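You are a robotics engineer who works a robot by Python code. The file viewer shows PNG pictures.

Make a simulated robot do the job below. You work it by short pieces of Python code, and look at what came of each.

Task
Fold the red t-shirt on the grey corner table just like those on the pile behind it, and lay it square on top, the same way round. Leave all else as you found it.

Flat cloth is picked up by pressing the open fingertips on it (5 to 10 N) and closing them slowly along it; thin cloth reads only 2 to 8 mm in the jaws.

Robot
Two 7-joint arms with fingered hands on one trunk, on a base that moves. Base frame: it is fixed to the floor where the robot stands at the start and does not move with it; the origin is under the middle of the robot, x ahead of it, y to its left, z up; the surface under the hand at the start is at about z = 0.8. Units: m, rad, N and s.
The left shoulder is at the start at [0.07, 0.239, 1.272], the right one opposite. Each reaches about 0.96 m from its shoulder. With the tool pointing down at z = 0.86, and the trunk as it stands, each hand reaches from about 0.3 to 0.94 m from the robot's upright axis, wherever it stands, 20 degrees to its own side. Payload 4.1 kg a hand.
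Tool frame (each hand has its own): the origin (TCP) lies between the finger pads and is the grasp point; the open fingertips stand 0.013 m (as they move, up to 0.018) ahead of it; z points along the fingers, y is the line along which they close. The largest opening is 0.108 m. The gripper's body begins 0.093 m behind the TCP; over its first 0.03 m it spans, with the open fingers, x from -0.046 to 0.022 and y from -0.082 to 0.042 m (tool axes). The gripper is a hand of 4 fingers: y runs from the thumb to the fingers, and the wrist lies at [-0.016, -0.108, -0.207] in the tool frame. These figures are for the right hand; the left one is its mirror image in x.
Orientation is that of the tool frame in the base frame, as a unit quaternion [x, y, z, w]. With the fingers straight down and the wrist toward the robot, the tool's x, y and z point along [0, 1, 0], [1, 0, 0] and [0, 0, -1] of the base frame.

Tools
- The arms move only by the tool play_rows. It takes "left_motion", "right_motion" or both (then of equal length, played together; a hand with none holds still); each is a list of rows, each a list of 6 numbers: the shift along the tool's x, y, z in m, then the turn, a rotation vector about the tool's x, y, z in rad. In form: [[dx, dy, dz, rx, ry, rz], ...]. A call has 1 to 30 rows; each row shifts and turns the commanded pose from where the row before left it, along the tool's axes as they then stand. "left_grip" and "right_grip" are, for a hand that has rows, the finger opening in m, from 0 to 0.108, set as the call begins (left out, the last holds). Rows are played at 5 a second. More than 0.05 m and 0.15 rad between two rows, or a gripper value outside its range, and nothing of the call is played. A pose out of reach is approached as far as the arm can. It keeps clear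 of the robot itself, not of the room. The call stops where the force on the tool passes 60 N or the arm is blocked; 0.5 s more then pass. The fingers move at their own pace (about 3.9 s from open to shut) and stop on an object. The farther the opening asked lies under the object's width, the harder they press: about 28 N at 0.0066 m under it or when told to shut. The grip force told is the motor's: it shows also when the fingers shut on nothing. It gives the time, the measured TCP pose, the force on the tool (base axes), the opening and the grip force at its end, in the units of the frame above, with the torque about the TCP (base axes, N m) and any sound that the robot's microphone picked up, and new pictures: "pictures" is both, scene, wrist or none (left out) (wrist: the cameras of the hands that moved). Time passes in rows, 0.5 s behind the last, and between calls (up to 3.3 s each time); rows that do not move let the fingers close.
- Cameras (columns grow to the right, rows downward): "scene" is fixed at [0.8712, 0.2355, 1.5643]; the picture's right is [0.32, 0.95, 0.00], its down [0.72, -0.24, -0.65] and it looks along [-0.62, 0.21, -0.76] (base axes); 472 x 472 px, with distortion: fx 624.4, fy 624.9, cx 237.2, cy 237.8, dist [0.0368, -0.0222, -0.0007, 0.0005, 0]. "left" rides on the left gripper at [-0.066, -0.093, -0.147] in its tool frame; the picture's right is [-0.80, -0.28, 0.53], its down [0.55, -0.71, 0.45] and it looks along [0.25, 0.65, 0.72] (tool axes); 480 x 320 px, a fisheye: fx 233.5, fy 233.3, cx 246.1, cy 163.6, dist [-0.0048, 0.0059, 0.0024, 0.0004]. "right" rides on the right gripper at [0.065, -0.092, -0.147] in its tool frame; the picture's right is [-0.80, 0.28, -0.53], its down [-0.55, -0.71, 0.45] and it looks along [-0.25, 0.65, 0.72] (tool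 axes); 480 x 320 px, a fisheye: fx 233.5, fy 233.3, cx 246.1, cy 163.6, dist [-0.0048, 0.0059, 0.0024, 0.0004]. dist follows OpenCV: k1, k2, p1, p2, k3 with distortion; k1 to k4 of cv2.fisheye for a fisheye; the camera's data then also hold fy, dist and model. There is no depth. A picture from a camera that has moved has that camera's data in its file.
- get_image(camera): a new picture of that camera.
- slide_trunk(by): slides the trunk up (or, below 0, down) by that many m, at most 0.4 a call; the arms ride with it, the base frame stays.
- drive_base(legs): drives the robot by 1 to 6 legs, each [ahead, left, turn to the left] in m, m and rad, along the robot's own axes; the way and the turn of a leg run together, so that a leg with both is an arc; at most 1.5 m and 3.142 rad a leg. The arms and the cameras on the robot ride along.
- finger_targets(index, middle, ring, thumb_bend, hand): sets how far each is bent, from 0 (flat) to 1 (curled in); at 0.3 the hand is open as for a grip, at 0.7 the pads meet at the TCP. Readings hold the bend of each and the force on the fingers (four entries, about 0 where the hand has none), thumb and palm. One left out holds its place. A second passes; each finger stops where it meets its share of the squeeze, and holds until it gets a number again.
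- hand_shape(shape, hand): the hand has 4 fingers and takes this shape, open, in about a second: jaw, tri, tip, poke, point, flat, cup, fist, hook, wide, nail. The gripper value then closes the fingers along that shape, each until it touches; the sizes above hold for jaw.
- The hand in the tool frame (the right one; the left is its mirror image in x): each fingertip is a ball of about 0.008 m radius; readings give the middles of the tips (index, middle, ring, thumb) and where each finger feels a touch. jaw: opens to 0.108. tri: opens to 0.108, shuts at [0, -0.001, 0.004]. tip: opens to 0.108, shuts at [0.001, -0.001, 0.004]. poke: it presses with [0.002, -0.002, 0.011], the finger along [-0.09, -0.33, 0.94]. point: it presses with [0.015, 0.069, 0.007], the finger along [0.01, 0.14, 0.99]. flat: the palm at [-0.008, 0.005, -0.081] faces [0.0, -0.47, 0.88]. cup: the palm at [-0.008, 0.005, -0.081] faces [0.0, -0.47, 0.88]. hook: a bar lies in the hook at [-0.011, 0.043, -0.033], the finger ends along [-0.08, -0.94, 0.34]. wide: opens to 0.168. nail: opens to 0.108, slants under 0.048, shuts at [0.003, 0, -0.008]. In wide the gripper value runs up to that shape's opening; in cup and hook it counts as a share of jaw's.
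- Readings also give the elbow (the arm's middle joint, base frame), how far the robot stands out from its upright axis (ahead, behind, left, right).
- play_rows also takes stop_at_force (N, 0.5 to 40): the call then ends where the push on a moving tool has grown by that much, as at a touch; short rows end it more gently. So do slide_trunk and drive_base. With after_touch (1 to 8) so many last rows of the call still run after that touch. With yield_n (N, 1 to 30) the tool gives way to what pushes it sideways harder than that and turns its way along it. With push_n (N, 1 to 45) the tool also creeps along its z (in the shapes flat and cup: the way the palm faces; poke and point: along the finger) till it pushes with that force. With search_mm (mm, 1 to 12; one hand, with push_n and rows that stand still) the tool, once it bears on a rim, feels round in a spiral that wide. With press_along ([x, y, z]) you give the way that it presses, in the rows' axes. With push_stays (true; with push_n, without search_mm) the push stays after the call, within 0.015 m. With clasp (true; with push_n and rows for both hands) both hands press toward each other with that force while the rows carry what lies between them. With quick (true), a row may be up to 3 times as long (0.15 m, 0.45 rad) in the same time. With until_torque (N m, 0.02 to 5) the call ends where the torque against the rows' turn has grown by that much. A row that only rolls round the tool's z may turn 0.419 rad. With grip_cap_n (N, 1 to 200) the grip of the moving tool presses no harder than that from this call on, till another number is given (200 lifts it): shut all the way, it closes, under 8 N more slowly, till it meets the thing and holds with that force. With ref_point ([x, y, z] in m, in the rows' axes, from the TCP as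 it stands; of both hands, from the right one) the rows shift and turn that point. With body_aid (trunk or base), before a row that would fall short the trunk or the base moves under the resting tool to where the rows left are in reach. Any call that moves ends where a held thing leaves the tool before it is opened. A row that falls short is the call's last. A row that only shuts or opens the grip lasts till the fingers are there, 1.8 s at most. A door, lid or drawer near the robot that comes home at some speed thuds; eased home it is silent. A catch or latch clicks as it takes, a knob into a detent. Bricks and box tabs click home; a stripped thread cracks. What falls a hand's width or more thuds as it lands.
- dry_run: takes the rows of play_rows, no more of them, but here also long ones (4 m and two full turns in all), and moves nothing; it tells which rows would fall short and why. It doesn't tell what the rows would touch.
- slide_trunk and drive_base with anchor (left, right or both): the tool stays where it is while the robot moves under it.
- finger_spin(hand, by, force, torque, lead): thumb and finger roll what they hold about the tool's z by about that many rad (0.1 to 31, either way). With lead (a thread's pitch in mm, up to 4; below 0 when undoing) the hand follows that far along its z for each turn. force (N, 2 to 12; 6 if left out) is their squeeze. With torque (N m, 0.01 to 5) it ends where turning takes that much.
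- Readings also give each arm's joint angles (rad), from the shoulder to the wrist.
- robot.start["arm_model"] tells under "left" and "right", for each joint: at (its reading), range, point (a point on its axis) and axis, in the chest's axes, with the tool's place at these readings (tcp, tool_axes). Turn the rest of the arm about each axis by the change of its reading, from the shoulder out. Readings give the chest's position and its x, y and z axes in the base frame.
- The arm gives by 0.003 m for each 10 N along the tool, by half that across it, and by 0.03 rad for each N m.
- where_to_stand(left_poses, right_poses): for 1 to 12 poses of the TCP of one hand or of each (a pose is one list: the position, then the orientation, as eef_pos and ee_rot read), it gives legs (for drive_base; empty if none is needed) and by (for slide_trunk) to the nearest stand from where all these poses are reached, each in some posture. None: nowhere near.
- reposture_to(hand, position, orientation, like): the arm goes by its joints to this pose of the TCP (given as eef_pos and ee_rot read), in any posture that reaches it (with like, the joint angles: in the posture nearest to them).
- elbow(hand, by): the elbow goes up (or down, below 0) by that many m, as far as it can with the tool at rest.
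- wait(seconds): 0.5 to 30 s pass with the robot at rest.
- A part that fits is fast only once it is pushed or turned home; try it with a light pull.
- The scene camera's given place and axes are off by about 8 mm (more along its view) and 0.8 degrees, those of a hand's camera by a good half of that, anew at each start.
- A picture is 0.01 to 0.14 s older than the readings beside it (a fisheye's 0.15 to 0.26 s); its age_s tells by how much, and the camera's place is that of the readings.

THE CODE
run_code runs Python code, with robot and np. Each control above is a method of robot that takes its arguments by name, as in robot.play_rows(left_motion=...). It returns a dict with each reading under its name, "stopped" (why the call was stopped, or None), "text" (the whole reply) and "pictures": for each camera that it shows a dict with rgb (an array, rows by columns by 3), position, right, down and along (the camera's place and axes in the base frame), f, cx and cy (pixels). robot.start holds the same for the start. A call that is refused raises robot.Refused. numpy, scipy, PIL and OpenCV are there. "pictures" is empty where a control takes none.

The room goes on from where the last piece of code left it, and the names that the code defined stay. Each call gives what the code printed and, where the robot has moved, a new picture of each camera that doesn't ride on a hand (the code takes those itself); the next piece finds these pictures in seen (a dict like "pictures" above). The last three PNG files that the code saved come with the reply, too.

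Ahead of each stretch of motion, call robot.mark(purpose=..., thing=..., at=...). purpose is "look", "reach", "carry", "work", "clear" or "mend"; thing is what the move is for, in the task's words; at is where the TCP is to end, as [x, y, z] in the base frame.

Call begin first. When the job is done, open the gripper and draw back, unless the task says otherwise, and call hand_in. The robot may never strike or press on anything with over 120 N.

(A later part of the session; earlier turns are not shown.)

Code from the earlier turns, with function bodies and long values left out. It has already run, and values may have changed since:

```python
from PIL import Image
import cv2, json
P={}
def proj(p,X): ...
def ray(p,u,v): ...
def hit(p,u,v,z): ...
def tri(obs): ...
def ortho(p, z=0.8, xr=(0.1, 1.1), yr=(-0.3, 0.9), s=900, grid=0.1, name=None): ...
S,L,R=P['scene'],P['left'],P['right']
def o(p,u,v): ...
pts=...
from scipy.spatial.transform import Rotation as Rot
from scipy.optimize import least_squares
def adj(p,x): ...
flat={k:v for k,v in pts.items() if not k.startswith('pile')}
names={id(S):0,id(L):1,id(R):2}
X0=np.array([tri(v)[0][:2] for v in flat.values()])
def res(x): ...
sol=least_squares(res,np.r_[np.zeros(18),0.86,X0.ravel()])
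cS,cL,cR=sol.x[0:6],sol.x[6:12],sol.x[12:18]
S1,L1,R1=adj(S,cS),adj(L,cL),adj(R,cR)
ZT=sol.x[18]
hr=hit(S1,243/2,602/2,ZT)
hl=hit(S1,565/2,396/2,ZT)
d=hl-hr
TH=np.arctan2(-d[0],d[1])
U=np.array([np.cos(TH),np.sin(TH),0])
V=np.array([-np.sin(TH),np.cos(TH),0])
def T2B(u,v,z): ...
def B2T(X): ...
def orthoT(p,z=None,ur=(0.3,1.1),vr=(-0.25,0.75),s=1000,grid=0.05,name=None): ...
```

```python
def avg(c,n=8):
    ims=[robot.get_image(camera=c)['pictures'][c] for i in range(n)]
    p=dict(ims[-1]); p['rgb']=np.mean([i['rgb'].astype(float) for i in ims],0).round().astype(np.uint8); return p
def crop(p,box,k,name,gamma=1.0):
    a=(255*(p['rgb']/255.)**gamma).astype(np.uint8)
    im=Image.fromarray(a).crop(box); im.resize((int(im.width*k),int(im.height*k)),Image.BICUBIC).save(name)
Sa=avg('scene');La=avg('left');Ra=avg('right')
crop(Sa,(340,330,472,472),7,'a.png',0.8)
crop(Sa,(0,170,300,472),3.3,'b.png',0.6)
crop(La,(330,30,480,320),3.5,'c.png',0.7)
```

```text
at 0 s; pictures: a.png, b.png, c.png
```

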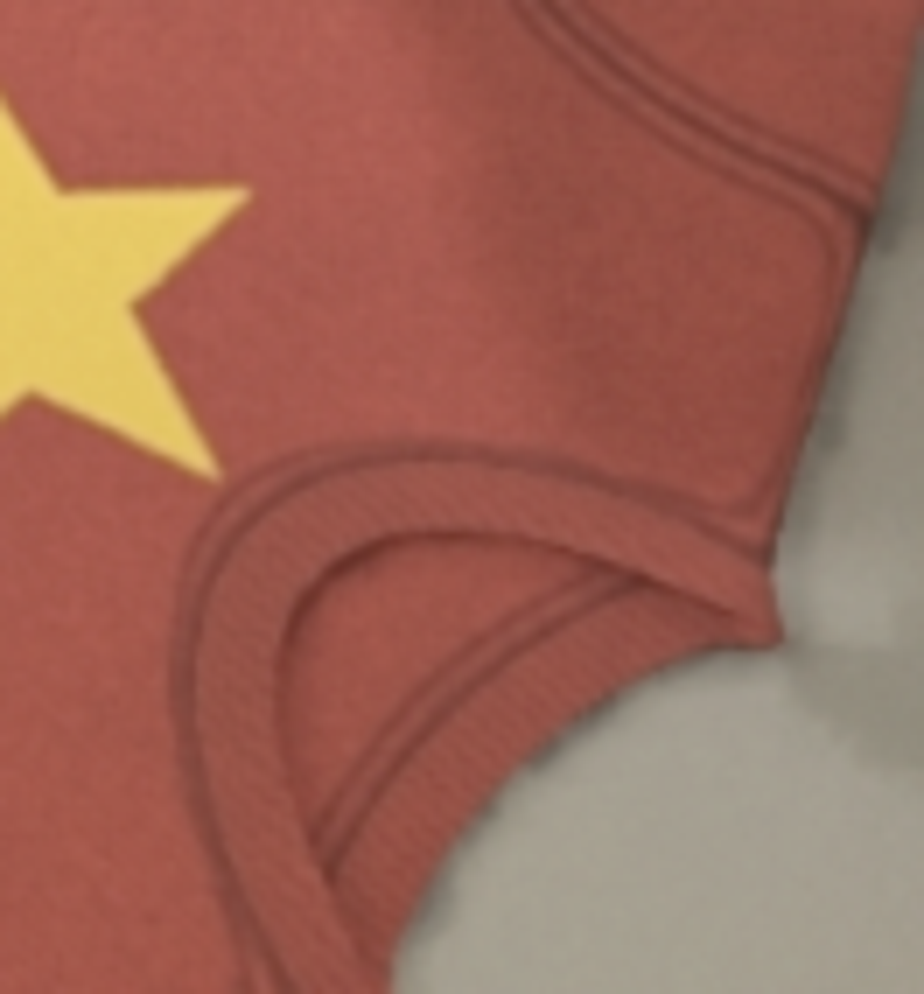

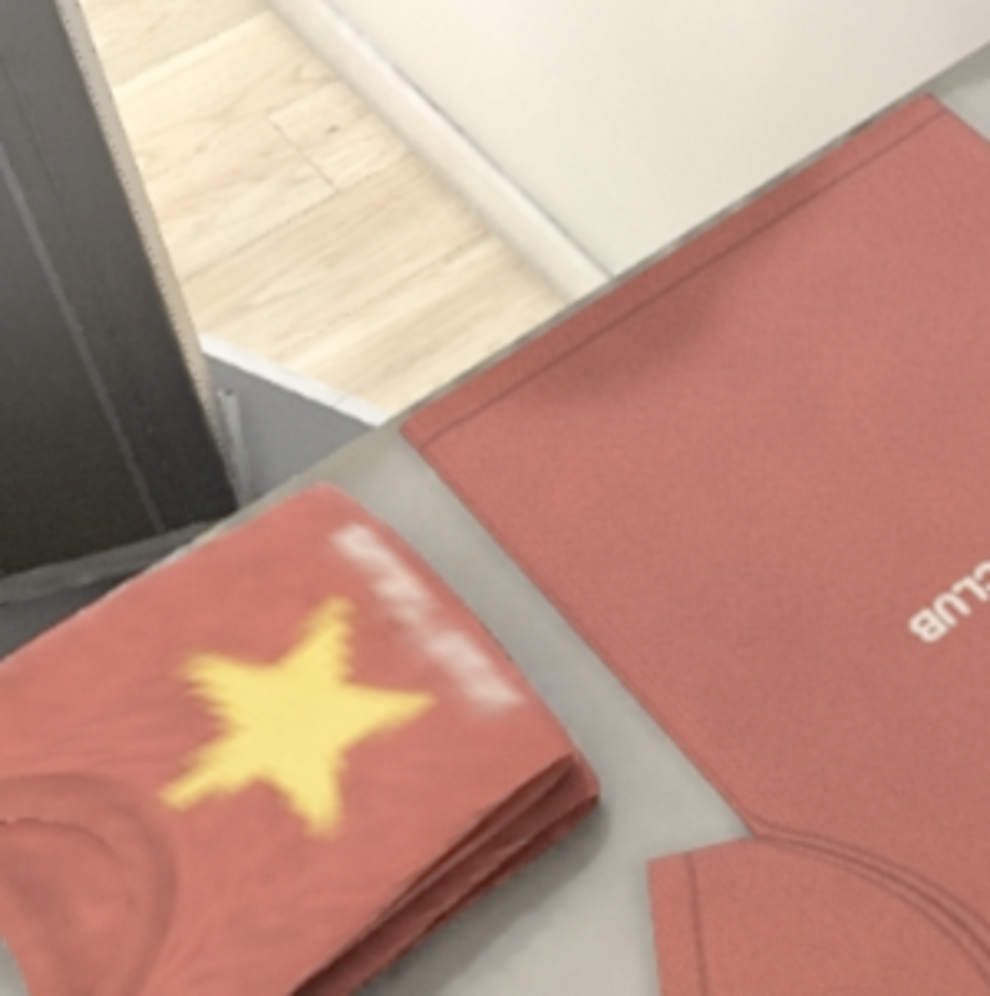

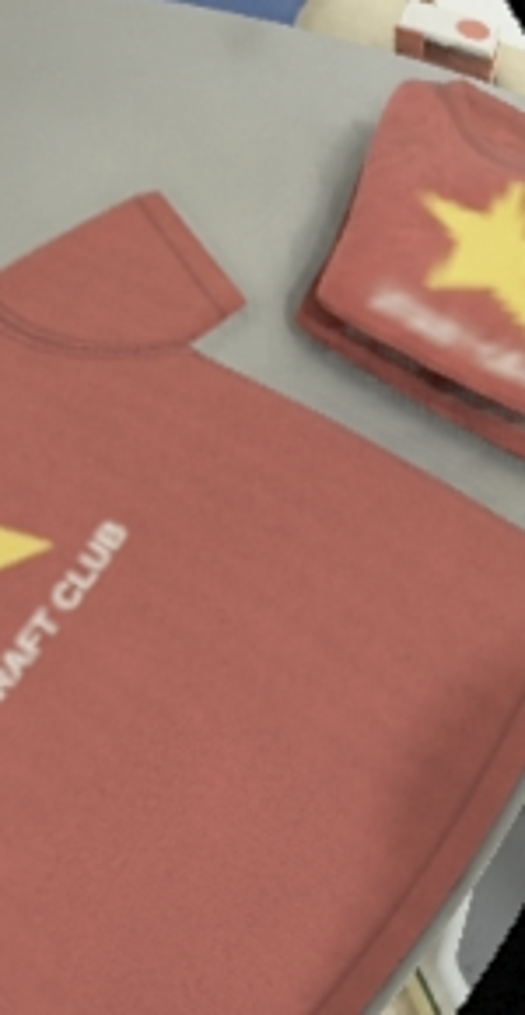

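```python
for px in [(28,124),(100,196),(172,260)]:
    print('floor line',np.round(B2T(hit(S1,*px,0.0)),3))
for z in (0.1,0.2,0.3,0.4):
    print(z,np.round(hit(S1,62,272,z),3),np.round(hit(S1,117,297,z),3))
Z=np.array([0,0,1.])
def ori(psi,pitch=0,roll=0):
    """yaw (deg, table frame); pitch>0: fingers lean toward tool +y ; roll>0: fingers lean toward tool +x"""
    a=np.radians(psi); y=np.cos(a)*U+np.sin(a)*V; z=-Z; x=np.cross(y,z)
    R0=np.stack([x,y,z],1)
    return R0@Rot.from_rotvec([-np.radians(pitch),0,0]).as_matrix()@Rot.from_rotvec([0,np.radians(roll),0]).as_matrix()
state=dict(robot.start)
def pose(h): return np.array(state[h+'_eef_pos']),Rot.from_quat(state[h+'_ee_rot']).as_matrix()
def rows_from(p0,R0,poses):
    out=[]
    for p,Rm in poses:
        out.append([float(x) for x in np.r_[R0.T@(p-p0),Rot.from_matrix(R0.T@Rm).as_rotvec()]]); p0,R0=p,Rm
    return out
from scipy.spatial.transform import Slerp
from scipy.interpolate import CubicSpline, PchipInterpolator
def path(p0,R0,way,n,ts=None,ease=True):
    ps=np.array([p0]+[w[0] for w in way]); Rs=Rot.from_matrix([R0]+[w[1] for w in way])
    if ts is None:
        d=np.r_[0,np.cumsum(np.linalg.norm(np.diff(ps,axis=0),axis=1)+1e-4)]; ts=d/d[-1]
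    else: ts=np.r_[0,ts]
    s=np.arange(1,n+1)/n
    if ease: s=0.5*s+0.5*(3*s**2-2*s**3)
    s=np.clip(s,0,1)
    f=PchipInterpolator(ts,ps); g=Slerp(ts,Rs)
    return [(f(t),g(t).as_matrix()) for t in s]
AM=robot.start['arm_model']
def fk(h,q,chest=None):
    m=AM[h]; Rm=np.eye(3); t=np.zeros(3); pts_=[];ax=[]
    for i in range(7):
        a=np.array(m['axis'][i]);a/=np.linalg.norm(a);p=np.array(m['point'][i])
        pts_.append(Rm@p+t); ax.append(Rm@a)
        Ri=Rot.from_rotvec(a*(q[i]-m['at'][i])).as_matrix()
        t=Rm@(p-Ri@p)+t; Rm=Rm@Ri
    tcp=Rm@np.array(m['tcp'])+t; Rt=Rm@np.array(m['tool_axes']).T
    cp,cA=chest if chest is not None else (np.array(state['chest position']),np.array(state['chest axes']).T)
    return np.array(pts_)@cA.T+cp,np.array(ax)@cA.T,cA@tcp+cp,cA@Rt
def ik_track(h,q,poses,chest=None):
    q=np.array(q,float); rg=np.array(AM[h]['range']); out=[]
    for p,Rm in poses:
        for it in range(30):
            pt,ax,tcp,Rt=fk(h,q,chest)
            e=np.r_[p-tcp,0.3*Rot.from_matrix(Rm@Rt.T).as_rotvec()]
            if np.linalg.norm(e)<1e-4: break
            J=np.r_[np.cross(ax,tcp-pt).T,0.3*ax.T]
            q=np.clip(q+J.T@np.linalg.solve(J@J.T+1e-4*np.eye(6),e),rg[:,0],rg[:,1])
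        out.append((q.copy(),np.linalg.norm(e),pt))
    return out
A0,VC=0.408,0.241
Lway=[(T2B(0.758,0.159,0.92),ori(-90)),(T2B(0.758,0.159,0.875),ori(-90)),(T2B(0.79,0.0,1.2),ori(-90)),(T2B(0.79,0.335,0.885),ori(-90))]
Rway=[(T2B(0.432,0.159,0.92),ori(90)),(T2B(0.432,0.159,0.875),ori(90)),(T2B(0.464,0.0,1.2),ori(90)),(T2B(0.464,0.335,0.885),ori(90))]
r=robot.dry_run(left_motion=rows_from(*pose('left'),Lway),right_motion=rows_from(*pose('right'),Rway))
print(r['text']); print([k for k in r])
for h,way in (('left',Lway),('right',Rway)):
    q=state[h+'_joint angles']; p0,R0=pose(h)
    for w in way:
        o_=ik_track(h,q,path(p0,R0,[w],15)); q=o_[-1][0]; p0,R0=w
        print(h,np.round(q,2),round(o_[-1][1],4),'elbow',np.round(B2T(o_[-1][2][3]),2),'wrist',np.round(B2T(o_[-1][2][5]),2),'max v',round(max(B2T(x[2][3])[1] for x in o_),3))
```

```text
floor line [-1.119  0.522  0.   ]
floor line [-0.6    0.522  0.   ]
floor line [-0.204  0.542 -0.   ]
0.1 [-0.372  0.096  0.1  ] [-0.231  0.231  0.1  ]
0.2 [-0.287  0.105  0.2  ] [-0.156  0.232  0.2  ]
0.3 [-0.203  0.115  0.3  ] [-0.081  0.232  0.3  ]
0.4 [-0.118  0.124  0.4  ] [-0.006  0.232  0.4  ]
right hand would fall short: row 1, 2, 3, 4 (row 1: joint 7 at its end (1 is at the shoulder); short by 0.065 m and 0.349 rad; no clear posture reaches the last pose from here; it does with the base 0.0 m ahead and 0.2 to the left; with body_aid the robot looks for a place from which the rows are in reach)
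left fingertips at the last pose, as now bent (base frame): [[0.621, 0.545, 0.883], [0.639, 0.552, 0.883], [0.656, 0.558, 0.887], [0.591, 0.664, 0.885]]
right fingertips at the last pose, as now bent (base frame): [[0.274, 0.536, 0.882], [0.291, 0.544, 0.882], [0.307, 0.551, 0.886], [0.334, 0.429, 0.884]]
['stopped', 'text', 'right hand would fall short', 'left fingertips at the last pose, as now bent (base frame)', 'right fingertips at the last pose, as now bent (base frame)', 'pictures']
left [ 0.54  0.77 -0.04  1.4   1.35 -1.61 -0.99] 0.0 elbow [0.45 0.34 1.06] wrist [0.77 0.27 1.13] max v 0.453
left [ 0.52  0.73 -0.06  1.33  1.32 -1.55 -1.07] 0.0 elbow [0.44 0.34 1.05] wrist [0.77 0.27 1.08] max v 0.343
left [ 1.14  0.71 -0.15  1.29  1.37 -1.84 -0.6 ] 0.0 elbow [0.55 0.23 1.21] wrist [0.81 0.11 1.41] max v 0.334
left [ 0.67  0.91 -0.01  0.77  1.4  -1.66 -1.53] 0.0 elbow [0.47 0.36 1.12] wrist [0.81 0.44 1.09] max v 0.369
right [ 1.32 -0.04 -1.4   1.27 -1.57  0.85 -3.  ] 0.1984 elbow [ 0.36 -0.26  1.16] wrist [0.45 0.06 1.13] max v -0.261
right [ 1.26 -0.07 -1.45  1.2  -1.57  0.8  -3.  ] 0.221 elbow [ 0.35 -0.25  1.14] wrist [0.46 0.06 1.09] max v -0.254
right [ 1.37  0.18 -0.66  1.48 -1.57  1.59 -3.  ] 0.1875 elbow [ 0.36 -0.35  1.22] wrist [ 0.49 -0.1   1.41] max v -0.262
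right [ 1.27 -0.4  -1.23  0.5  -1.5   0.81 -3.  ] 0.4515 elbow [ 0.33 -0.13  1.15] wrist [0.59 0.06 1.08] max v -0.125
at 0 s; pictures: scene
```

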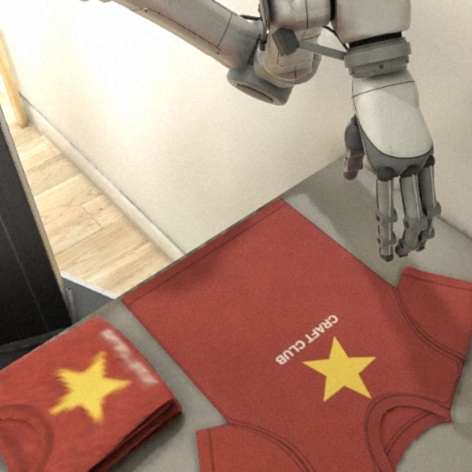

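```python
rng=np.random.default_rng(0)
def chest_at(u0,v0,hd,dz=0):
    a=TH+np.radians(hd); A=Rot.from_rotvec([0,0,a]).as_matrix()
    return (T2B(u0,v0,1.272+dz)+A@np.array([0.004,0.003,0]),A)
def ik_all(h,p,Rm,chest=None,n=40):
    rg=np.array(AM[h]['range']); out=[]
    for i in range(n):
        q=rg[:,0]+(rg[:,1]-rg[:,0])*rng.random(7)
        o_=ik_track(h,q,[(p,Rm)]*2,chest)[-1]
        if o_[1]<1e-3: out.append(o_)
    return out
for h in ('left','right'):
    pt,ax,tcp,Rt=fk(h,[0,0,0,0,0,0,0],(np.zeros(3),np.eye(3))); print(h,np.round(pt,3),np.round(ax,2),np.round(tcp,3),np.round(Rt,2),sep='\n')
for w in (Rway[1],Rway[3]):
    print('---')
    for q,e,pt in sorted(ik_all('right',*w),key=lambda x:x[2][3][2]): print(np.round(q,2),np.round(B2T(pt[3]),2))
```

```text
left
[[ 0.066  0.163  0.001]
 [ 0.066  0.237  0.001]
 [ 0.066  0.237 -0.114]
 [ 0.099  0.238 -0.382]
 [ 0.067  0.238 -0.487]
 [ 0.068  0.304 -0.712]
 [ 0.068  0.304 -0.767]]
[[ 0.   -0.95 -0.3 ]
 [ 1.   -0.    0.  ]
 [-0.   -0.    1.  ]
 [ 0.   -1.   -0.  ]
 [-0.   -0.    1.  ]
 [ 0.   -1.   -0.  ]
 [-0.   -0.    1.  ]]
[ 0.031  0.288 -0.943]
[[-0.   0.8 -0.6]
 [ 1.   0.   0. ]
 [ 0.  -0.6 -0.8]]
right
[[ 0.066 -0.168  0.   ]
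 [ 0.066 -0.242  0.   ]
 [ 0.066 -0.241 -0.115]
 [ 0.098 -0.241 -0.383]
 [ 0.067 -0.241 -0.488]
 [ 0.068 -0.305 -0.713]
 [ 0.068 -0.305 -0.768]]
[[-0.   -0.96  0.29]
 [-1.    0.   -0.  ]
 [ 0.    0.   -1.  ]
 [ 0.   -1.   -0.  ]
 [ 0.    0.   -1.  ]
 [ 0.   -1.   -0.  ]
 [ 0.    0.   -1.  ]]
[ 0.03  -0.289 -0.943]
[[-0.   0.8 -0.6]
 [ 1.   0.   0. ]
 [ 0.  -0.6 -0.8]]
---
[ 0.46 -0.4  -0.92  1.55  0.59 -1.59 -0.64] [ 0.18 -0.13  0.97]
[ 0.46 -0.4  -0.92  1.55  0.59 -1.59 -0.64] [ 0.18 -0.13  0.97]
[ 0.55 -0.36 -0.67  1.3  -2.5   1.52  2.2 ] [ 0.21 -0.16  0.98]
[ 0.78 -0.17 -1.16  1.61  0.9  -1.31 -0.34] [ 0.26 -0.23  1.01]
[ 1.08 -0.08 -1.26  1.24 -1.81  0.99  2.54] [ 0.32 -0.26  1.09]
[ 1.1  -0.08 -1.29  1.24 -1.78  0.96  2.55] [ 0.33 -0.26  1.09]
[ 1.15 -0.07 -1.35  1.24 -1.72  0.9   2.56] [ 0.34 -0.26  1.11]
[ 1.37 -0.05 -1.61  1.24 -1.41  0.66  2.56] [ 0.36 -0.26  1.17]
[ 1.77 -0.11 -2.13  1.43 -0.06  0.14  1.72] [ 0.38 -0.2   1.29]
[ 2.22 -0.4  -2.27  1.25 -2.14 -0.42 -1.94] [ 0.32 -0.05  1.37]
---
at 0 s; pictures: none, as the robot has not moved
```

```python
def segd(p1,q1,p2,q2):
    t=np.linspace(0,1,9)[:,None]; a=p1+t*(q1-p1); b=p2+t*(q2-p2)
    return np.linalg.norm(a[:,None]-b[None],axis=2).min()
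def caps(h,q,chest):
    pt,ax,tcp,Rt=fk(h,q,chest); sx=1 if h=='right' else -1
    fe=pt[4]+ax[4]*((pt[5]-pt[4])@ax[4])
    cam=tcp+Rt@np.array([0.065*sx,-0.092,-0.147])
    return [(pt[1],pt[3],0.06),(pt[3],fe,0.05),(fe,pt[5],0.05),(pt[5],tcp+Rt@[-0.012*sx,0,-0.07],0.045),(tcp+Rt@[-0.012*sx,0,-0.07],tcp+Rt@[-0.01*sx,0,-0.02],0.03),(cam,cam,0.025)]
def clear(cl,cr):
    return min(segd(a[0],a[1],b[0],b[1])-a[2]-b[2] for a in cl for b in cr)
def wallc(c): return min(0.55-max(a[0]@V,a[1]@V)-a[2] for a in c)
KL=[((0.758,0.159,0.877),-90),((0.786,0.0,1.2),-90),((0.786,0.33,0.885),-90),((0.715,0.043,0.877),-90),((0.715,0.30,0.89),-90),((0.455,0.31,0.88),-25),((0.80,0.31,0.89),-25)]
KR=[((0.432,0.159,0.877),90),((0.46,0.0,1.2),90),((0.46,0.33,0.885),90),((0.46,0.125,0.877),90),((0.46,0.217,0.89),90),((0.455,0.19,0.88),25),((0.80,0.19,0.89),25)]
def evalst(u0,v0,hd,dz=0,verbose=True):
    ch=chest_at(u0,v0,hd,dz)
    qs={'left':np.array([0.5,0.6,0,1.4,1.3,-1.6,-1.0]),'right':np.array([0.6,0.2,-0.6,1.7,1.0,-1.5,-0.8])}
    prev={}
    print('stance',u0,v0,hd,dz)
    for k in range(len(KL)):
        c={};s=''
        for h,K in (('left',KL),('right',KR)):
            w=(T2B(*K[k][0]),ori(K[k][1]))
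            ps=[w]*2 if k==0 else path(*prev[h],[w],8)
            q,e,pt=ik_track(h,qs[h],ps,ch)[-1]; qs[h]=q; prev[h]=w; c[h]=caps(h,q,ch)
            s+=f' {h[0]} {np.round(q,1)} e={e:.3f} elb={np.round(B2T(pt[3]),2)}'
        print(k,s,f'arms {clear(c["left"],c["right"]):.3f} wall {wallc(c["left"]):.3f}')
for st in [(0.05,0.08,-5),(0.06,0.0,0),(0.06,0.0,10),(0.06,-0.05,10)]: evalst(*st)
```

```text
stance 0.05 0.08 -5 0
0  l [ 0.8  0.3 -0.3  1.3  1.1 -1.5 -1. ] e=0.000 elb=[0.45 0.37 1.04] r [ 0.4  0.1 -0.9  2.1  0.7 -1.6 -0.3] e=0.000 elb=[ 0.26 -0.18  0.92] arms 0.124 wall 0.122
1  l [ 1.4  0.2 -0.3  1.1  1.2 -1.7 -0.6] e=0.000 elb=[0.54 0.25 1.24] r [ 1.   0.4 -0.2  2.4  1.7 -2.   0.2] e=0.000 elb=[ 0.44 -0.27  1.11] arms 0.144 wall 0.184
2  l [ 0.8  0.5 -0.2  1.   1.3 -1.6 -1.3] e=0.000 elb=[0.46 0.44 1.08] r [ 0.7 -0.1 -1.1  1.7  0.7 -1.4 -0.2] e=0.000 elb=[ 0.34 -0.07  0.98] arms 0.057 wall 0.054
3  l [ 0.7  0.2 -0.4  1.4  1.  -1.5 -0.8] e=0.000 elb=[0.43 0.31 1.02] r [ 0.5  0.3 -0.9  2.1  0.9 -1.5 -0.3] e=0.000 elb=[ 0.3  -0.25  0.96] arms 0.067 wall 0.180
4  l [ 0.6  0.5 -0.2  1.5  1.2 -1.7 -1. ] e=0.000 elb=[0.4  0.46 1.02] r [ 0.6  0.1 -1.   2.   0.8 -1.5 -0.2] e=0.000 elb=[ 0.33 -0.17  0.96] arms 0.140 wall 0.030
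5  l [-0.3  0.3 -0.2  2.5  0.3 -1.6 -0. ] e=0.016 elb=[0.08 0.42 0.91] r [ 0.3 -0.1 -1.1  2.  -0.2 -1.7  0.6] e=0.000 elb=[ 0.21 -0.11  0.91] arms 0.032 wall 0.075
6  l [ 0.6  0.3 -0.1  1.5  0.5 -1.4 -0.1] e=0.000 elb=[0.39 0.4  0.99] r [ 1.  -0.2 -0.7  0.9  0.3 -1.1  0.4] e=0.000 elb=[ 0.42 -0.05  1.08] arms 0.030 wall 0.092
stance 0.06 0.0 0 0
0  l [ 0.8  0.4 -0.3  1.2  1.2 -1.6 -1.1] e=0.000 elb=[0.44 0.33 1.05] r [ 0.4  0.  -1.   2.   0.6 -1.6 -0.2] e=0.000 elb=[ 0.29 -0.2   0.92] arms 0.093 wall 0.161
1  l [ 1.4  0.3 -0.3  1.1  1.3 -1.8 -0.7] e=0.000 elb=[0.53 0.23 1.23] r [ 1.   0.3 -0.3  2.4  1.6 -2.   0.3] e=0.000 elb=[ 0.49 -0.28  1.11] arms 0.124 wall 0.255
2  l [ 0.9  0.5 -0.2  0.8  1.3 -1.6 -1.5] e=0.000 elb=[0.46 0.38 1.12] r [ 0.8 -0.2 -1.1  1.5  0.7 -1.3 -0. ] e=0.000 elb=[ 0.38 -0.09  1.01] arms 0.027 wall 0.062
3  l [ 0.7  0.2 -0.4  1.4  1.  -1.6 -0.9] e=0.000 elb=[0.42 0.28 1.01] r [ 0.6  0.2 -1.   2.1  0.7 -1.4 -0.1] e=0.000 elb=[ 0.36 -0.28  0.96] arms 0.049 wall 0.213
4  l [ 0.6  0.6 -0.2  1.4  1.3 -1.7 -1.2] e=0.000 elb=[0.39 0.41 1.04] r [ 0.7  0.  -1.1  1.9  0.7 -1.4 -0. ] e=0.000 elb=[ 0.38 -0.19  0.97] arms 0.115 wall 0.077
5  l [-0.2  0.4  0.   2.5  0.6 -1.6 -0.1] e=0.000 elb=[0.07 0.38 0.92] r [ 0.3 -0.2 -1.2  1.9 -0.2 -1.7  0.8] e=0.000 elb=[ 0.26 -0.14  0.92] arms 0.030 wall 0.112
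6  l [ 0.6  0.4 -0.1  1.4  0.6 -1.3 -0.2] e=0.000 elb=[0.38 0.36 1.  ] r [ 1.1 -0.2 -0.7  0.8  0.3 -1.   0.6] e=0.000 elb=[ 0.44 -0.08  1.09] arms 0.030 wall 0.128
stance 0.06 0.0 10 0
0  l [ 1.   0.2 -0.4  0.9  1.2 -1.5 -1.2] e=0.000 elb=[0.43 0.31 1.09] r [ 0.3  0.1 -0.9  2.2  0.5 -1.6 -0.2] e=0.000 elb=[ 0.31 -0.21  0.91] arms 0.101 wall 0.182
1  l [ 1.6  0.1 -0.3  0.7  1.3 -1.7 -0.9] e=0.000 elb=[0.49 0.2  1.3 ] r [ 0.9  0.5 -0.1  2.5  1.7 -2.   0.5] e=0.018 elb=[ 0.53 -0.27  1.11] arms 0.098 wall 0.244
2  l [ 1.2  0.4 -0.7  0.4  1.6 -1.5 -1.6] e=0.080 elb=[0.49 0.27 1.24] r [ 0.7 -0.1 -1.   1.7  0.6 -1.3  0. ] e=0.000 elb=[ 0.4  -0.09  0.99] arms 0.049 wall 0.066
3  l [ 1.   0.2 -0.8  1.2  1.4 -1.3 -0.9] e=0.000 elb=[0.43 0.32 1.09] r [ 0.5  0.4 -0.9  2.2  0.7 -1.4 -0. ] e=0.000 elb=[ 0.38 -0.28  0.95] arms 0.091 wall 0.173
4  l [ 0.9  0.6 -0.7  1.2  1.6 -1.5 -1.2] e=0.000 elb=[0.39 0.44 1.11] r [ 0.6  0.2 -1.   2.   0.6 -1.4  0. ] e=0.000 elb=[ 0.4  -0.19  0.96] arms 0.162 wall 0.045
5  l [ 0.   0.9 -0.5  2.4  0.6 -1.2  0.4] e=0.000 elb=[0.07 0.54 1.02] r [ 0.3 -0.1 -1.1  2.  -0.3 -1.7  0.8] e=0.000 elb=[ 0.27 -0.14  0.91] arms 0.030 wall -0.045
6  l [ 0.8  0.5 -0.7  1.3  0.9 -1.1  0. ] e=0.000 elb=[0.37 0.43 1.07] r [ 0.9 -0.  -0.6  1.1  0.2 -1.2  0.6] e=0.000 elb=[ 0.47 -0.1   1.04] arms 0.030 wall 0.059
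stance 0.06 -0.05 10 0
0  l [ 1.   0.2 -0.4  0.9  1.2 -1.5 -1.3] e=0.000 elb=[0.43 0.28 1.1 ] r [ 0.4  0.  -0.9  2.   0.5 -1.6 -0.1] e=0.000 elb=[ 0.32 -0.22  0.92] arms 0.084 wall 0.209
1  l [ 1.5  0.1 -0.3  0.8  1.3 -1.8 -0.9] e=0.000 elb=[0.49 0.19 1.28] r [ 1.   0.4 -0.3  2.5  1.5 -2.   0.5] e=0.000 elb=[ 0.53 -0.27  1.11] arms 0.086 wall 0.294
2  l [ 1.1  0.5 -0.7  0.7  1.6 -1.5 -1.5] e=0.044 elb=[0.48 0.27 1.22] r [ 0.8 -0.2 -1.1  1.5  0.6 -1.2  0.1] e=0.000 elb=[ 0.41 -0.1   1.01] arms 0.043 wall 0.075
3  l [-1.2  2.6  0.9  1.4 -2.9 -0.5 -1.9] e=0.464 elb=[0.27 0.47 1.45] r [ 0.5  0.3 -1.   2.1  0.7 -1.4  0. ] e=0.000 elb=[ 0.4  -0.29  0.96] arms 0.313 wall 0.021
4  l [-1.2  2.6  0.7  1.1 -2.9 -1.  -2.1] e=0.407 elb=[0.27 0.47 1.45] r [ 0.7  0.1 -1.   1.9  0.6 -1.4  0.1] e=0.000 elb=[ 0.41 -0.21  0.98] arms 0.291 wall -0.098
5  l [-1.2  2.5  0.8  2.2 -2.9  0.4 -1.4] e=0.146 elb=[0.26 0.48 1.45] r [ 0.4 -0.1 -1.1  1.8 -0.3 -1.7  0.9] e=0.000 elb=[ 0.29 -0.16  0.93] arms 0.064 wall 0.007
6  l [-1.2  2.6  0.8  1.2 -2.9 -0.2 -1.2] e=0.407 elb=[0.27 0.47 1.45] r [ 1.  -0.1 -0.7  0.9  0.2 -1.1  0.7] e=0.000 elb=[ 0.47 -0.11  1.07] arms 0.282 wall -0.050
at 0 s; pictures: none, as the robot has not moved
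```

```python
def upd(r,show=True):
    for k,v in r.items():
        if k not in('pictures','text'): state[k]=v
    if show: rep(r)
    return r
def yawof(Rm):
    x=Rm[:,0]; y=np.cross(-Z,x); return np.degrees(np.arctan2(y@V,y@U))
def rep(r):
    print('t',r.get('clock'),'stopped:',r.get('stopped'))
    cs={}
    for h in('left','right'):
        p,Rm=pose(h); cs[h]=caps(h,state[h+'_joint angles'],None)
        print(h,'T',np.round(B2T(p),4),'yaw %.1f'%yawof(Rm),'z',np.round(B2T(Rm[:,2]),2),'w',state[h+'_width'],'gf',state[h+'_finger_force'],'F',state[h+'_contact_force'],'ff',state[h+'_finger forces'],'elb',np.round(B2T(state[h+'_elbow']),2),'q',np.round(state[h+'_joint angles'],2))
    print('arms clear %.3f wall %.3f'%(clear(cs['left'],cs['right']),wallc(cs['left'])),'chest',state['chest position'])
def mkrows(h,way,n,ts=None,ease=True,start=None):
    p0,R0=start if start is not None else pose(h)
    return rows_from(p0,R0,path(p0,R0,way,n,ts,ease))
def move(L=None,R=None,n=10,ts=None,ease=True,dry=False,tail=0,**kw):
    a={}
    for h,w in(('left',L),('right',R)):
        if w is not None:
            rows=mkrows(h,w,n,ts,ease)+[[0.]*6]*tail; a[h+'_motion']=rows
            m=np.array(rows); assert np.linalg.norm(m[:,:3],axis=1).max()<=0.05 and np.linalg.norm(m[:,3:],axis=1).max()<=0.15,(np.linalg.norm(m[:,:3],axis=1).max(),np.linalg.norm(m[:,3:],axis=1).max())
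    if dry:
        r=robot.dry_run(**a); print(r['text']); return r
    return upd(robot.play_rows(**a,**kw))
tgt=(T2B(0.758,0.159,0.96),ori(-90))
move(L=[tgt],n=13,dry=True)
robot.mark(purpose='reach',thing='red t-shirt',at=[float(x) for x in T2B(0.758,0.159,0.877)])
r=move(L=[tgt],n=13,left_grip=0.045,pictures='wrist')
print(r['text'])
p=robot.get_image(camera='left')['pictures']['left']; L2=p
crop(p,(0,0,480,320),2,'a.png'); orthoT(p,ur=(0.55,0.95),vr=(-0.1,0.4),s=1800,name='b.png');
```

```text
every row is in reach
left fingertips at the last pose, as now bent (base frame): [[0.657, 0.37, 0.957], [0.675, 0.377, 0.957], [0.692, 0.383, 0.961], [0.626, 0.489, 0.96]]
t 3.1 stopped: None
left T [0.7581 0.1586 0.9599] yaw -89.8 z [-0. -0. -1.] w 0.0449 gf 0.0 F [-0.6, -0.3, -0.6] ff [0.0, 0.0, 0.0, 0.0, 0.0, 0.1] elb [0.45 0.36 1.08] q [ 0.56  0.84 -0.06  1.48  1.42 -1.62 -0.91]
right T [ 0.5344 -0.1746  1.0496] yaw -21.9 z [-0. -0. -1.] w 0.1078 gf 0.1 F [-0.2, 0.0, 0.0] ff [0.0, 0.0, 0.1, 0.1, 0.0, 0.0] elb [ 0.32 -0.46  1.29] q [ 1.48  0.57 -1.23  1.86 -2.22  1.59 -1.58]
arms clear 0.302 wall 0.130 chest [0.0059, 0.002, 1.2725]
clock: 3.1
left_eef_pos: [0.6441, 0.4301, 0.9599]
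left_ee_rot: [0.981, 0.192, -0.002, 0.001]
left_contact_force: [-0.6, -0.3, -0.6]
left_torque: [-0.04, -0.01, 0.05]
left_width: 0.0449
left_finger_force: 0.0
left_shape: jaw
left_bend: [0.53, 0.53, 0.53, 0.53]
left_finger forces: [0.0, 0.0, 0.0, 0.0, 0.0, 0.1]
left_fingertips: [[-0.008, 0.0295, 0.0049], [0.0096, 0.03, 0.0036], [0.0267, 0.0308, 0.0006], [0.0019, -0.0299, 0.0034]]
left_joint angles: [0.559, 0.84, -0.056, 1.48, 1.422, -1.623, -0.906]
left_elbow: [0.283, 0.502, 1.083]
right_eef_pos: [0.561, 0.0375, 1.0496]
right_ee_rot: [0.707, 0.707, -0.001, 0.0]
right_contact_force: [-0.2, 0.0, 0.0]
right_torque: [0.11, 0.06, -0.02]
right_width: 0.1078
right_finger_force: 0.1
right_shape: jaw
right_bend: [0.3, 0.3, 0.3, 0.3]
right_finger forces: [0.0, 0.0, 0.1, 0.1, 0.0, 0.0]
right_fingertips: [[0.009, 0.061, 0.0039], [-0.0103, 0.062, 0.004], [-0.0277, 0.0618, -0.0001], [-0.0071, -0.061, 0.003]]
right_joint angles: [1.48, 0.571, -1.234, 1.857, -2.217, 1.59, -1.585]
right_elbow: [0.468, -0.311, 1.291]
left joints allow a turn about the tool's z of: [2.269, -4.538]
trunk travel left (down, up): [-0.779, 0.161]
robot x, y, heading: [0.0006, -0.0024, 0.003]
stands out: [0.7, 0.29, 0.59, 0.36]
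chest position: [0.0059, 0.002, 1.2725]
chest axes: [[1.0, 0.0, -0.0046], [-0.0001, 1.0, -0.0016], [0.0046, 0.0016, 1.0]]
at 3 s; pictures: scene, a.png, b.png
```

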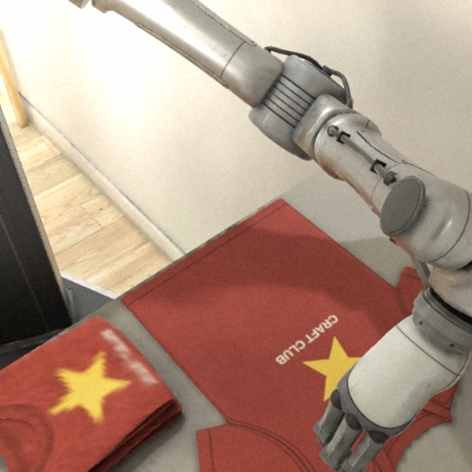

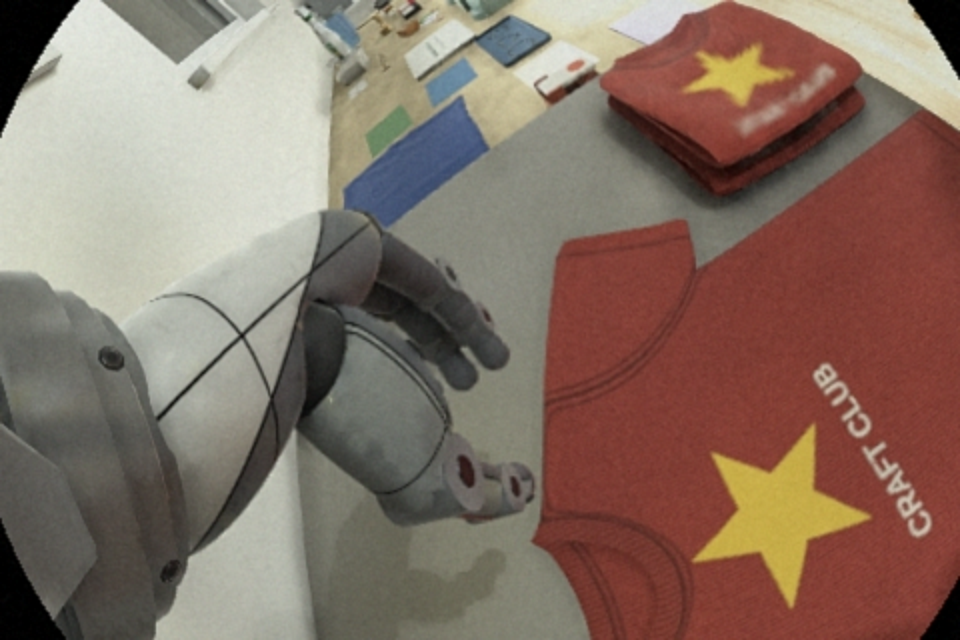

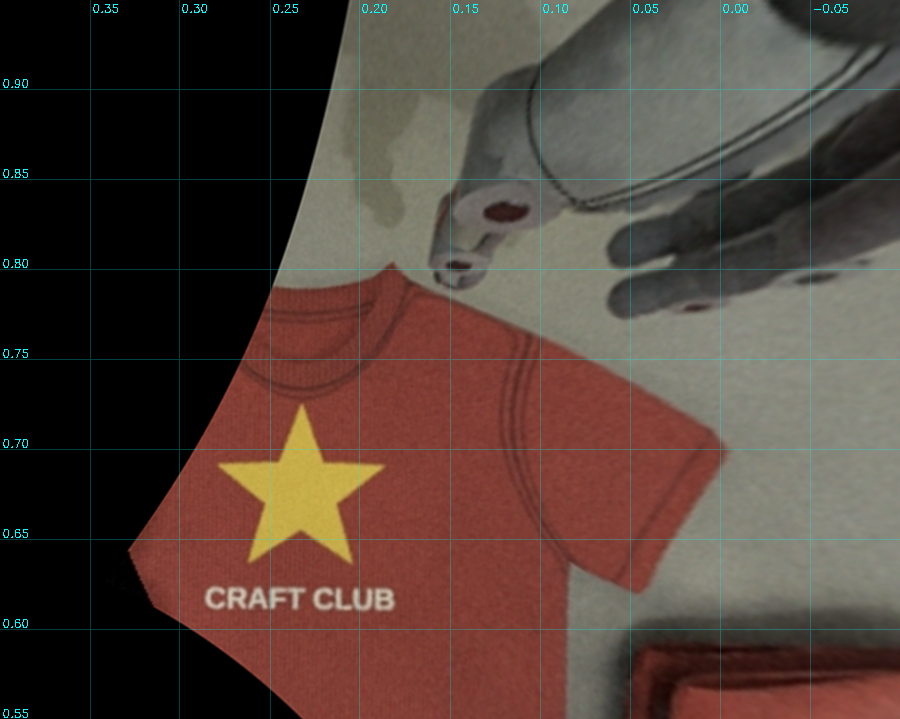

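```python
L2=avg('left')
crop(L2,(280,0,480,120),5,'a.png',1.3)
orthoT(L2,z=0.797,ur=(0.0,1.0),vr=(-1.0,0.1),s=800,grid=0.1,name='b.png')
ST=(0.06,0.02,0)
ch1=chest_at(*ST)
ch0=(np.array(state['chest position']),np.array(state['chest axes']).T)
# posture for the right arm at the new stand
sols=[s_ for s_ in ik_all('right',T2B(0.432,0.159,0.98),ori(90),ch1,n=80) if s_[0][5]<0]
for q,e,pt in sorted(sols,key=lambda x:x[2][3][2]): print(np.round(q,2),np.round(B2T(pt[3]),2))
```

```text
[ 0.35 -0.25 -0.73  2.19  0.5  -2.01 -0.34] [ 0.27 -0.09  0.94]
[ 0.35 -0.26 -0.73  2.19  0.5  -2.01 -0.34] [ 0.27 -0.09  0.94]
[ 0.62  0.09 -0.91  2.24  0.78 -1.7   0.04] [ 0.37 -0.2   0.97]
[ 0.64  0.12 -0.93  2.24  0.79 -1.67  0.06] [ 0.38 -0.21  0.98]
[ 0.64  0.12 -0.93  2.24  0.79 -1.67  0.07] [ 0.38 -0.21  0.98]
[ 0.89  0.32 -1.13  2.27  0.89 -1.37  0.29] [ 0.45 -0.27  1.06]
[ 1.21  0.47 -1.43  2.27  0.9  -1.02  0.54] [ 0.51 -0.29  1.17]
[ 1.34  0.5  -1.55  2.27  0.87 -0.88  0.65] [ 0.52 -0.28  1.22]
[ 1.75  0.47 -1.99  2.22  0.52 -0.45  1.2 ] [ 0.53 -0.23  1.36]
[ 1.76  0.47 -1.99  2.22  0.5  -0.44  1.22] [ 0.53 -0.23  1.37]
[ 1.77  0.47 -2.    2.22  0.49 -0.43  1.23] [ 0.53 -0.23  1.37]
[ 2.    0.36 -2.23  2.04 -0.38 -0.18  2.25] [ 0.51 -0.17  1.44]
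[ 2.07  0.31 -2.24  1.95 -0.86 -0.13  2.8 ] [ 0.49 -0.14  1.46]
[ 2.09  0.29 -2.24  1.93 -1.03 -0.13  3.  ] [ 0.49 -0.13  1.46]
[ 2.09  0.29 -2.24  1.93 -1.03 -0.13  3.  ] [ 0.49 -0.13  1.46]
[ 2.09  0.29 -2.24  1.93 -1.03 -0.13  3.  ] [ 0.49 -0.13  1.46]
[ 2.51 -0.13 -2.57  1.89 -1.31 -0.67 -2.53] [0.36 0.04 1.51]
at 3 s; pictures: a.png, b.png
```

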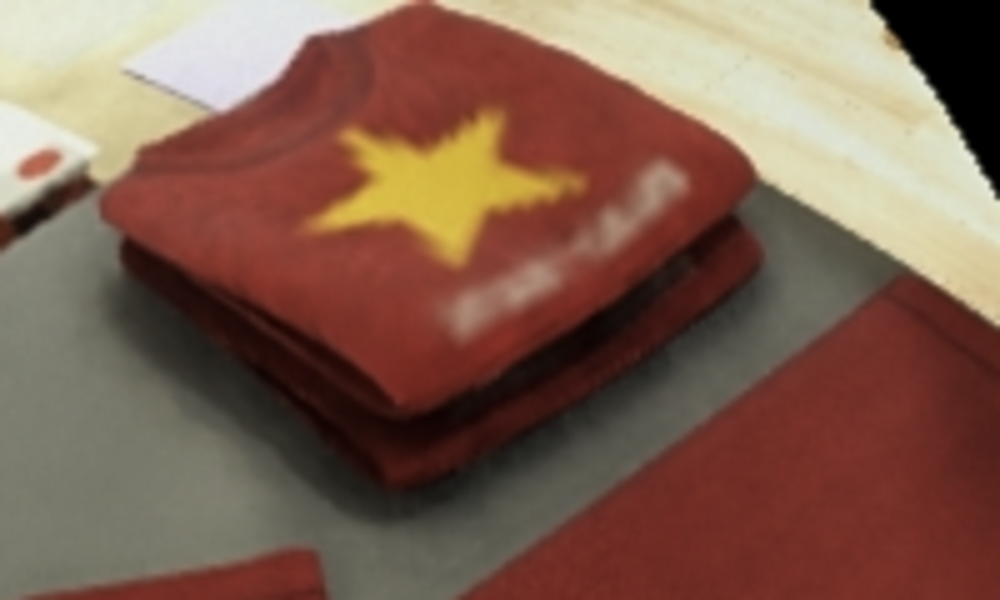

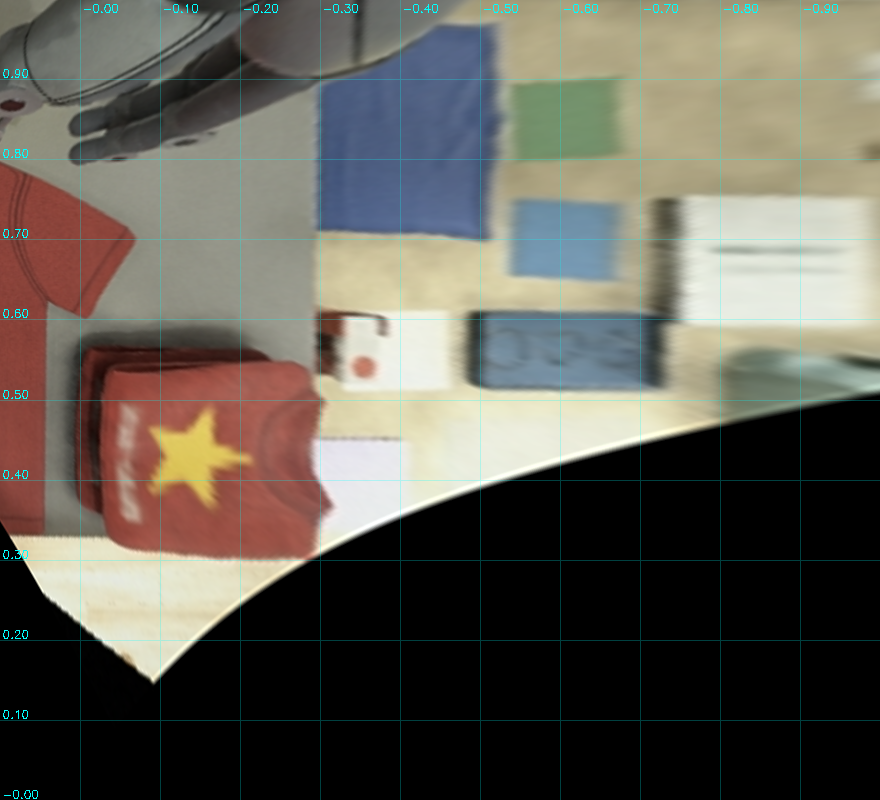

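```python
qg=ik_track('right',[0.95,0.35,-1.18,2.27,0.89,-1.3,0.33],[(T2B(0.432,0.159,0.99),ori(90))]*2,ch1)[-1][0]
print(np.round(qg,2))
q0=np.array(state['right_joint angles'])
cl=caps('left',state['left_joint angles'],None)
for t in np.linspace(0,1,11):
    q=q0+t*(qg-q0); pt,ax,tcp,Rt=fk('right',q)
    print(round(t,1),np.round(B2T(tcp),2),np.round(B2T(Rt[:,2]),2),'wrist',np.round(B2T(pt[5]),2),'clear %.2f'%clear(cl,caps('right',q,None)))
```

```text
[ 0.96  0.36 -1.17  2.28  0.92 -1.32  0.35]
0.0 [ 0.53 -0.17  1.05] [ 0. -0. -1.] wrist [ 0.42 -0.15  1.26] clear 0.30
0.1 [ 0.45 -0.06  1.05] [-0.23  0.45 -0.86] wrist [ 0.4  -0.14  1.26] clear 0.26
0.2 [0.38 0.03 1.1 ] [-0.4   0.78 -0.48] wrist [ 0.38 -0.14  1.27] clear 0.20
0.3 [0.35 0.08 1.18] [-0.36  0.93  0.03] wrist [ 0.37 -0.13  1.27] clear 0.12
0.4 [0.36 0.1  1.27] [-0.08  0.89  0.44] wrist [ 0.37 -0.13  1.28] clear 0.10
0.5 [0.41 0.09 1.32] [0.34 0.74 0.58] wrist [ 0.37 -0.14  1.28] clear 0.14
0.6 [0.48 0.07 1.31] [0.74 0.55 0.4 ] wrist [ 0.37 -0.14  1.27] clear 0.18
0.7 [0.53 0.04 1.25] [ 0.92  0.39 -0.03] wrist [ 0.38 -0.14  1.26] clear 0.21
0.8 [0.53 0.03 1.16] [ 0.81  0.27 -0.52] wrist [ 0.38 -0.13  1.24] clear 0.20
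0.9 [0.48 0.01 1.06] [ 0.46  0.15 -0.88] wrist [ 0.38 -0.13  1.22] clear 0.22
1.0 [ 0.4  -0.01  0.99] [-0.  0. -1.] wrist [ 0.37 -0.12  1.2 ] clear 0.23
at 3 s; pictures: none, as the robot has not moved
```

```python
pt,ax,tcp,Rt=fk('right',qg)
pR=tcp.copy(); RR=ori(90-np.degrees(TH))
robot.mark(purpose='reach',thing='red t-shirt',at=[float(x) for x in T2B(0.432,0.159,0.877)])
try:
    r=upd(robot.reposture_to(hand='right',position=[float(x) for x in pR],orientation=[float(x) for x in Rot.from_matrix(RR).as_quat()],like=[float(x) for x in qg]))
    print(r['text'][:300])
    R2=avg('right',4); crop(R2,(0,0,480,320),2,'a.png')
except robot.Refused as e: print('refused',e)
```

```text
t 7.2 stopped: None
left T [0.7583 0.1592 0.9603] yaw -89.9 z [ 0.  0. -1.] w 0.0449 gf 0.0 F [-0.2, -0.5, 1.4] ff [0.0, 0.1, 0.0, 0.1, 0.0, 0.0] elb [0.45 0.36 1.08] q [ 0.56  0.84 -0.06  1.48  1.42 -1.63 -0.9 ]
right T [ 0.3986 -0.0113  0.9876] yaw 68.0 z [ 0.  0. -1.] w 0.1078 gf 0.1 F [0.5, 1.1, -0.2] ff [0.0, 0.0, 0.0, 0.0, 0.1, 0.0] elb [ 0.27 -0.42  1.08] q [ 0.96  0.36 -1.17  2.29  0.9  -1.32  0.35]
arms clear 0.224 wall 0.130 chest [0.005, 0.0022, 1.2712]
clock: 7.2
left_eef_pos: [0.644, 0.4308, 0.9603]
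left_ee_rot: [0.982, 0.191, 0.0, -0.002]
left_contact_force: [-0.2, -0.5, 1.4]
left_torque: [0.45, -0.15, 0.13]
left_width: 0.0449
left_finger_force: 0.0
left_shape: jaw
left_bend: [0.53, 0.53, 0.53, 0.53]
left_finger forces: [0.0, 0.1, 0.0, 0.1, 0.0,
at 7 s; pictures: scene, a.png
```

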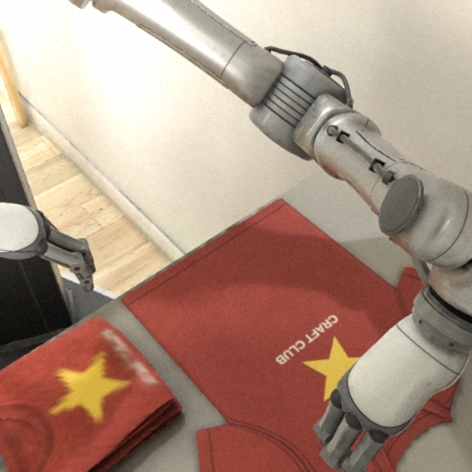

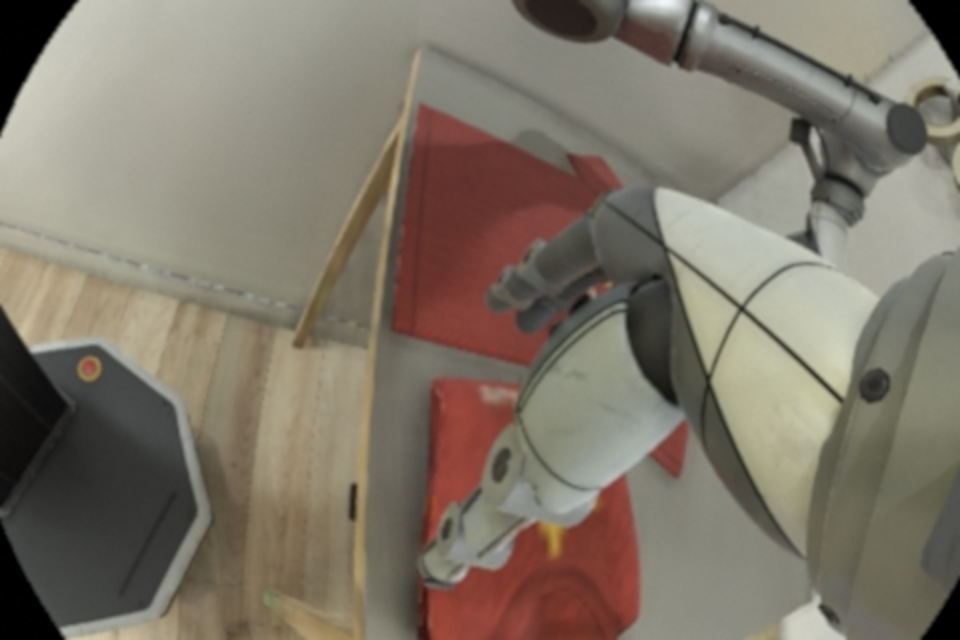

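```python
for nm,px,z in [('right foot',(268,598),0),('left foot',(298,347),0),('base a',(213,520),0.2),('base b',(183,395),0.2),('base c',(165,618),0.2),('base d',(97,337),0.2),('handle',(352,500),0.8),('edge1',(366,400),0.86),('corner',(420,47),0.86)]:
    X=hit(R2,px[0]/2,px[1]/2,z); print(nm,np.round(B2T(X),3),np.round(X,3))
crop(R2,(60,200,240,320),5,'a.png')
```

```text
right foot [ 0.428 -0.147  0.   ] [0.451 0.024 0.   ]
left foot [0.436 0.496 0.   ] [0.22  0.623 0.   ]
base a [ 0.291 -0.     0.2  ] [0.27  0.108 0.2  ]
base b [0.191 0.229 0.2  ] [0.092 0.283 0.2  ]
base c [ 0.214 -0.2    0.2  ] [ 0.273 -0.105  0.2  ]
base d [-0.026  0.298  0.2  ] [-0.135  0.267  0.2  ]
handle [ 0.397 -0.016  0.8  ] [0.374 0.133 0.8  ]
edge1 [0.385 0.04  0.86 ] [0.342 0.181 0.86 ]
corner [0.388 0.535 0.86 ] [0.16  0.642 0.86 ]
at 7 s; pictures: a.png
```

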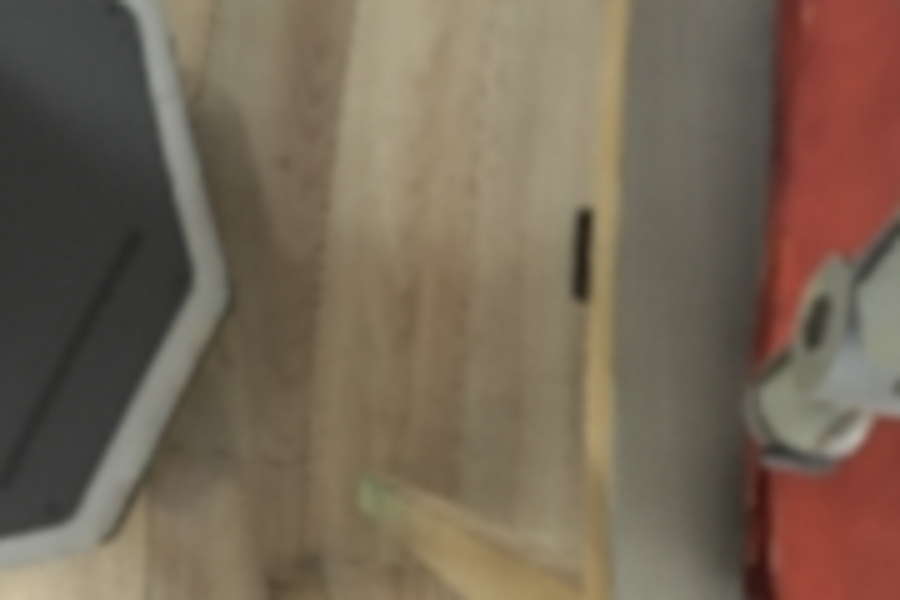

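```python
def leg_to(u,v,hd):
    x,y,a=state['robot x, y, heading']; t=T2B(u,v,0)[:2]-[x,y]; da=TH+np.radians(hd)-a
    t=np.array([[np.cos(a),np.sin(a)],[-np.sin(a),np.cos(a)]])@t
    if abs(da)>1e-3:
        M=np.array([[np.sin(da),np.cos(da)-1],[1-np.cos(da),np.sin(da)]])/da; t=np.linalg.solve(M,t)
    return [float(t[0]),float(t[1]),float(da)]
lg=leg_to(*ST); print(lg)
o_=ik_track('left',state['left_joint angles'],[pose('left')]*3,ch1)[-1]; print(np.round(B2T(o_[2][3]),2))
r=upd(robot.drive_base(legs=[lg],anchor='left'))
print(state['robot x, y, heading'],np.round(B2T([*state['robot x, y, heading'][:2],0]),3),np.degrees(state['robot x, y, heading'][2]-TH))
R3=avg('right',6);L3=avg('left',6)
orthoT(R3,ur=(0.3,0.8),vr=(-0.05,0.55),s=1500,name='a.png'); orthoT(L3,ur=(0.35,0.85),vr=(-0.2,0.4),s=1500,name='b.png');
```

```text
[0.05535237126654103, 0.03363175614756413, 0.3795689412640519]
[0.46 0.37 1.09]
t 10.9 stopped: None
left T [0.757  0.1639 0.9602] yaw -89.3 z [ 0.  0. -1.] w 0.0449 gf 0.0 F [-0.2, -0.1, -2.4] ff [0.0, 0.0, 0.0, 0.0, 0.0, 0.1] elb [0.45 0.38 1.08] q [ 0.86  0.46 -0.38  1.41  1.3  -1.62 -0.87]
right T [0.434  0.1614 0.9877] yaw 90.3 z [ 0.  0. -1.] w 0.1078 gf 0.1 F [-1.3, 1.2, -0.6] ff [0.1, 0.1, 0.1, 0.0, 0.0, 0.1] elb [ 0.47 -0.27  1.08] q [ 0.96  0.36 -1.17  2.29  0.9  -1.33  0.35]
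arms clear 0.101 wall 0.116 chest [0.0537, 0.045, 1.2721]
[0.0478, 0.0457, 0.395] [0.061 0.025 0.   ] 0.71224720044906
at 11 s; pictures: scene, a.png, b.png
```

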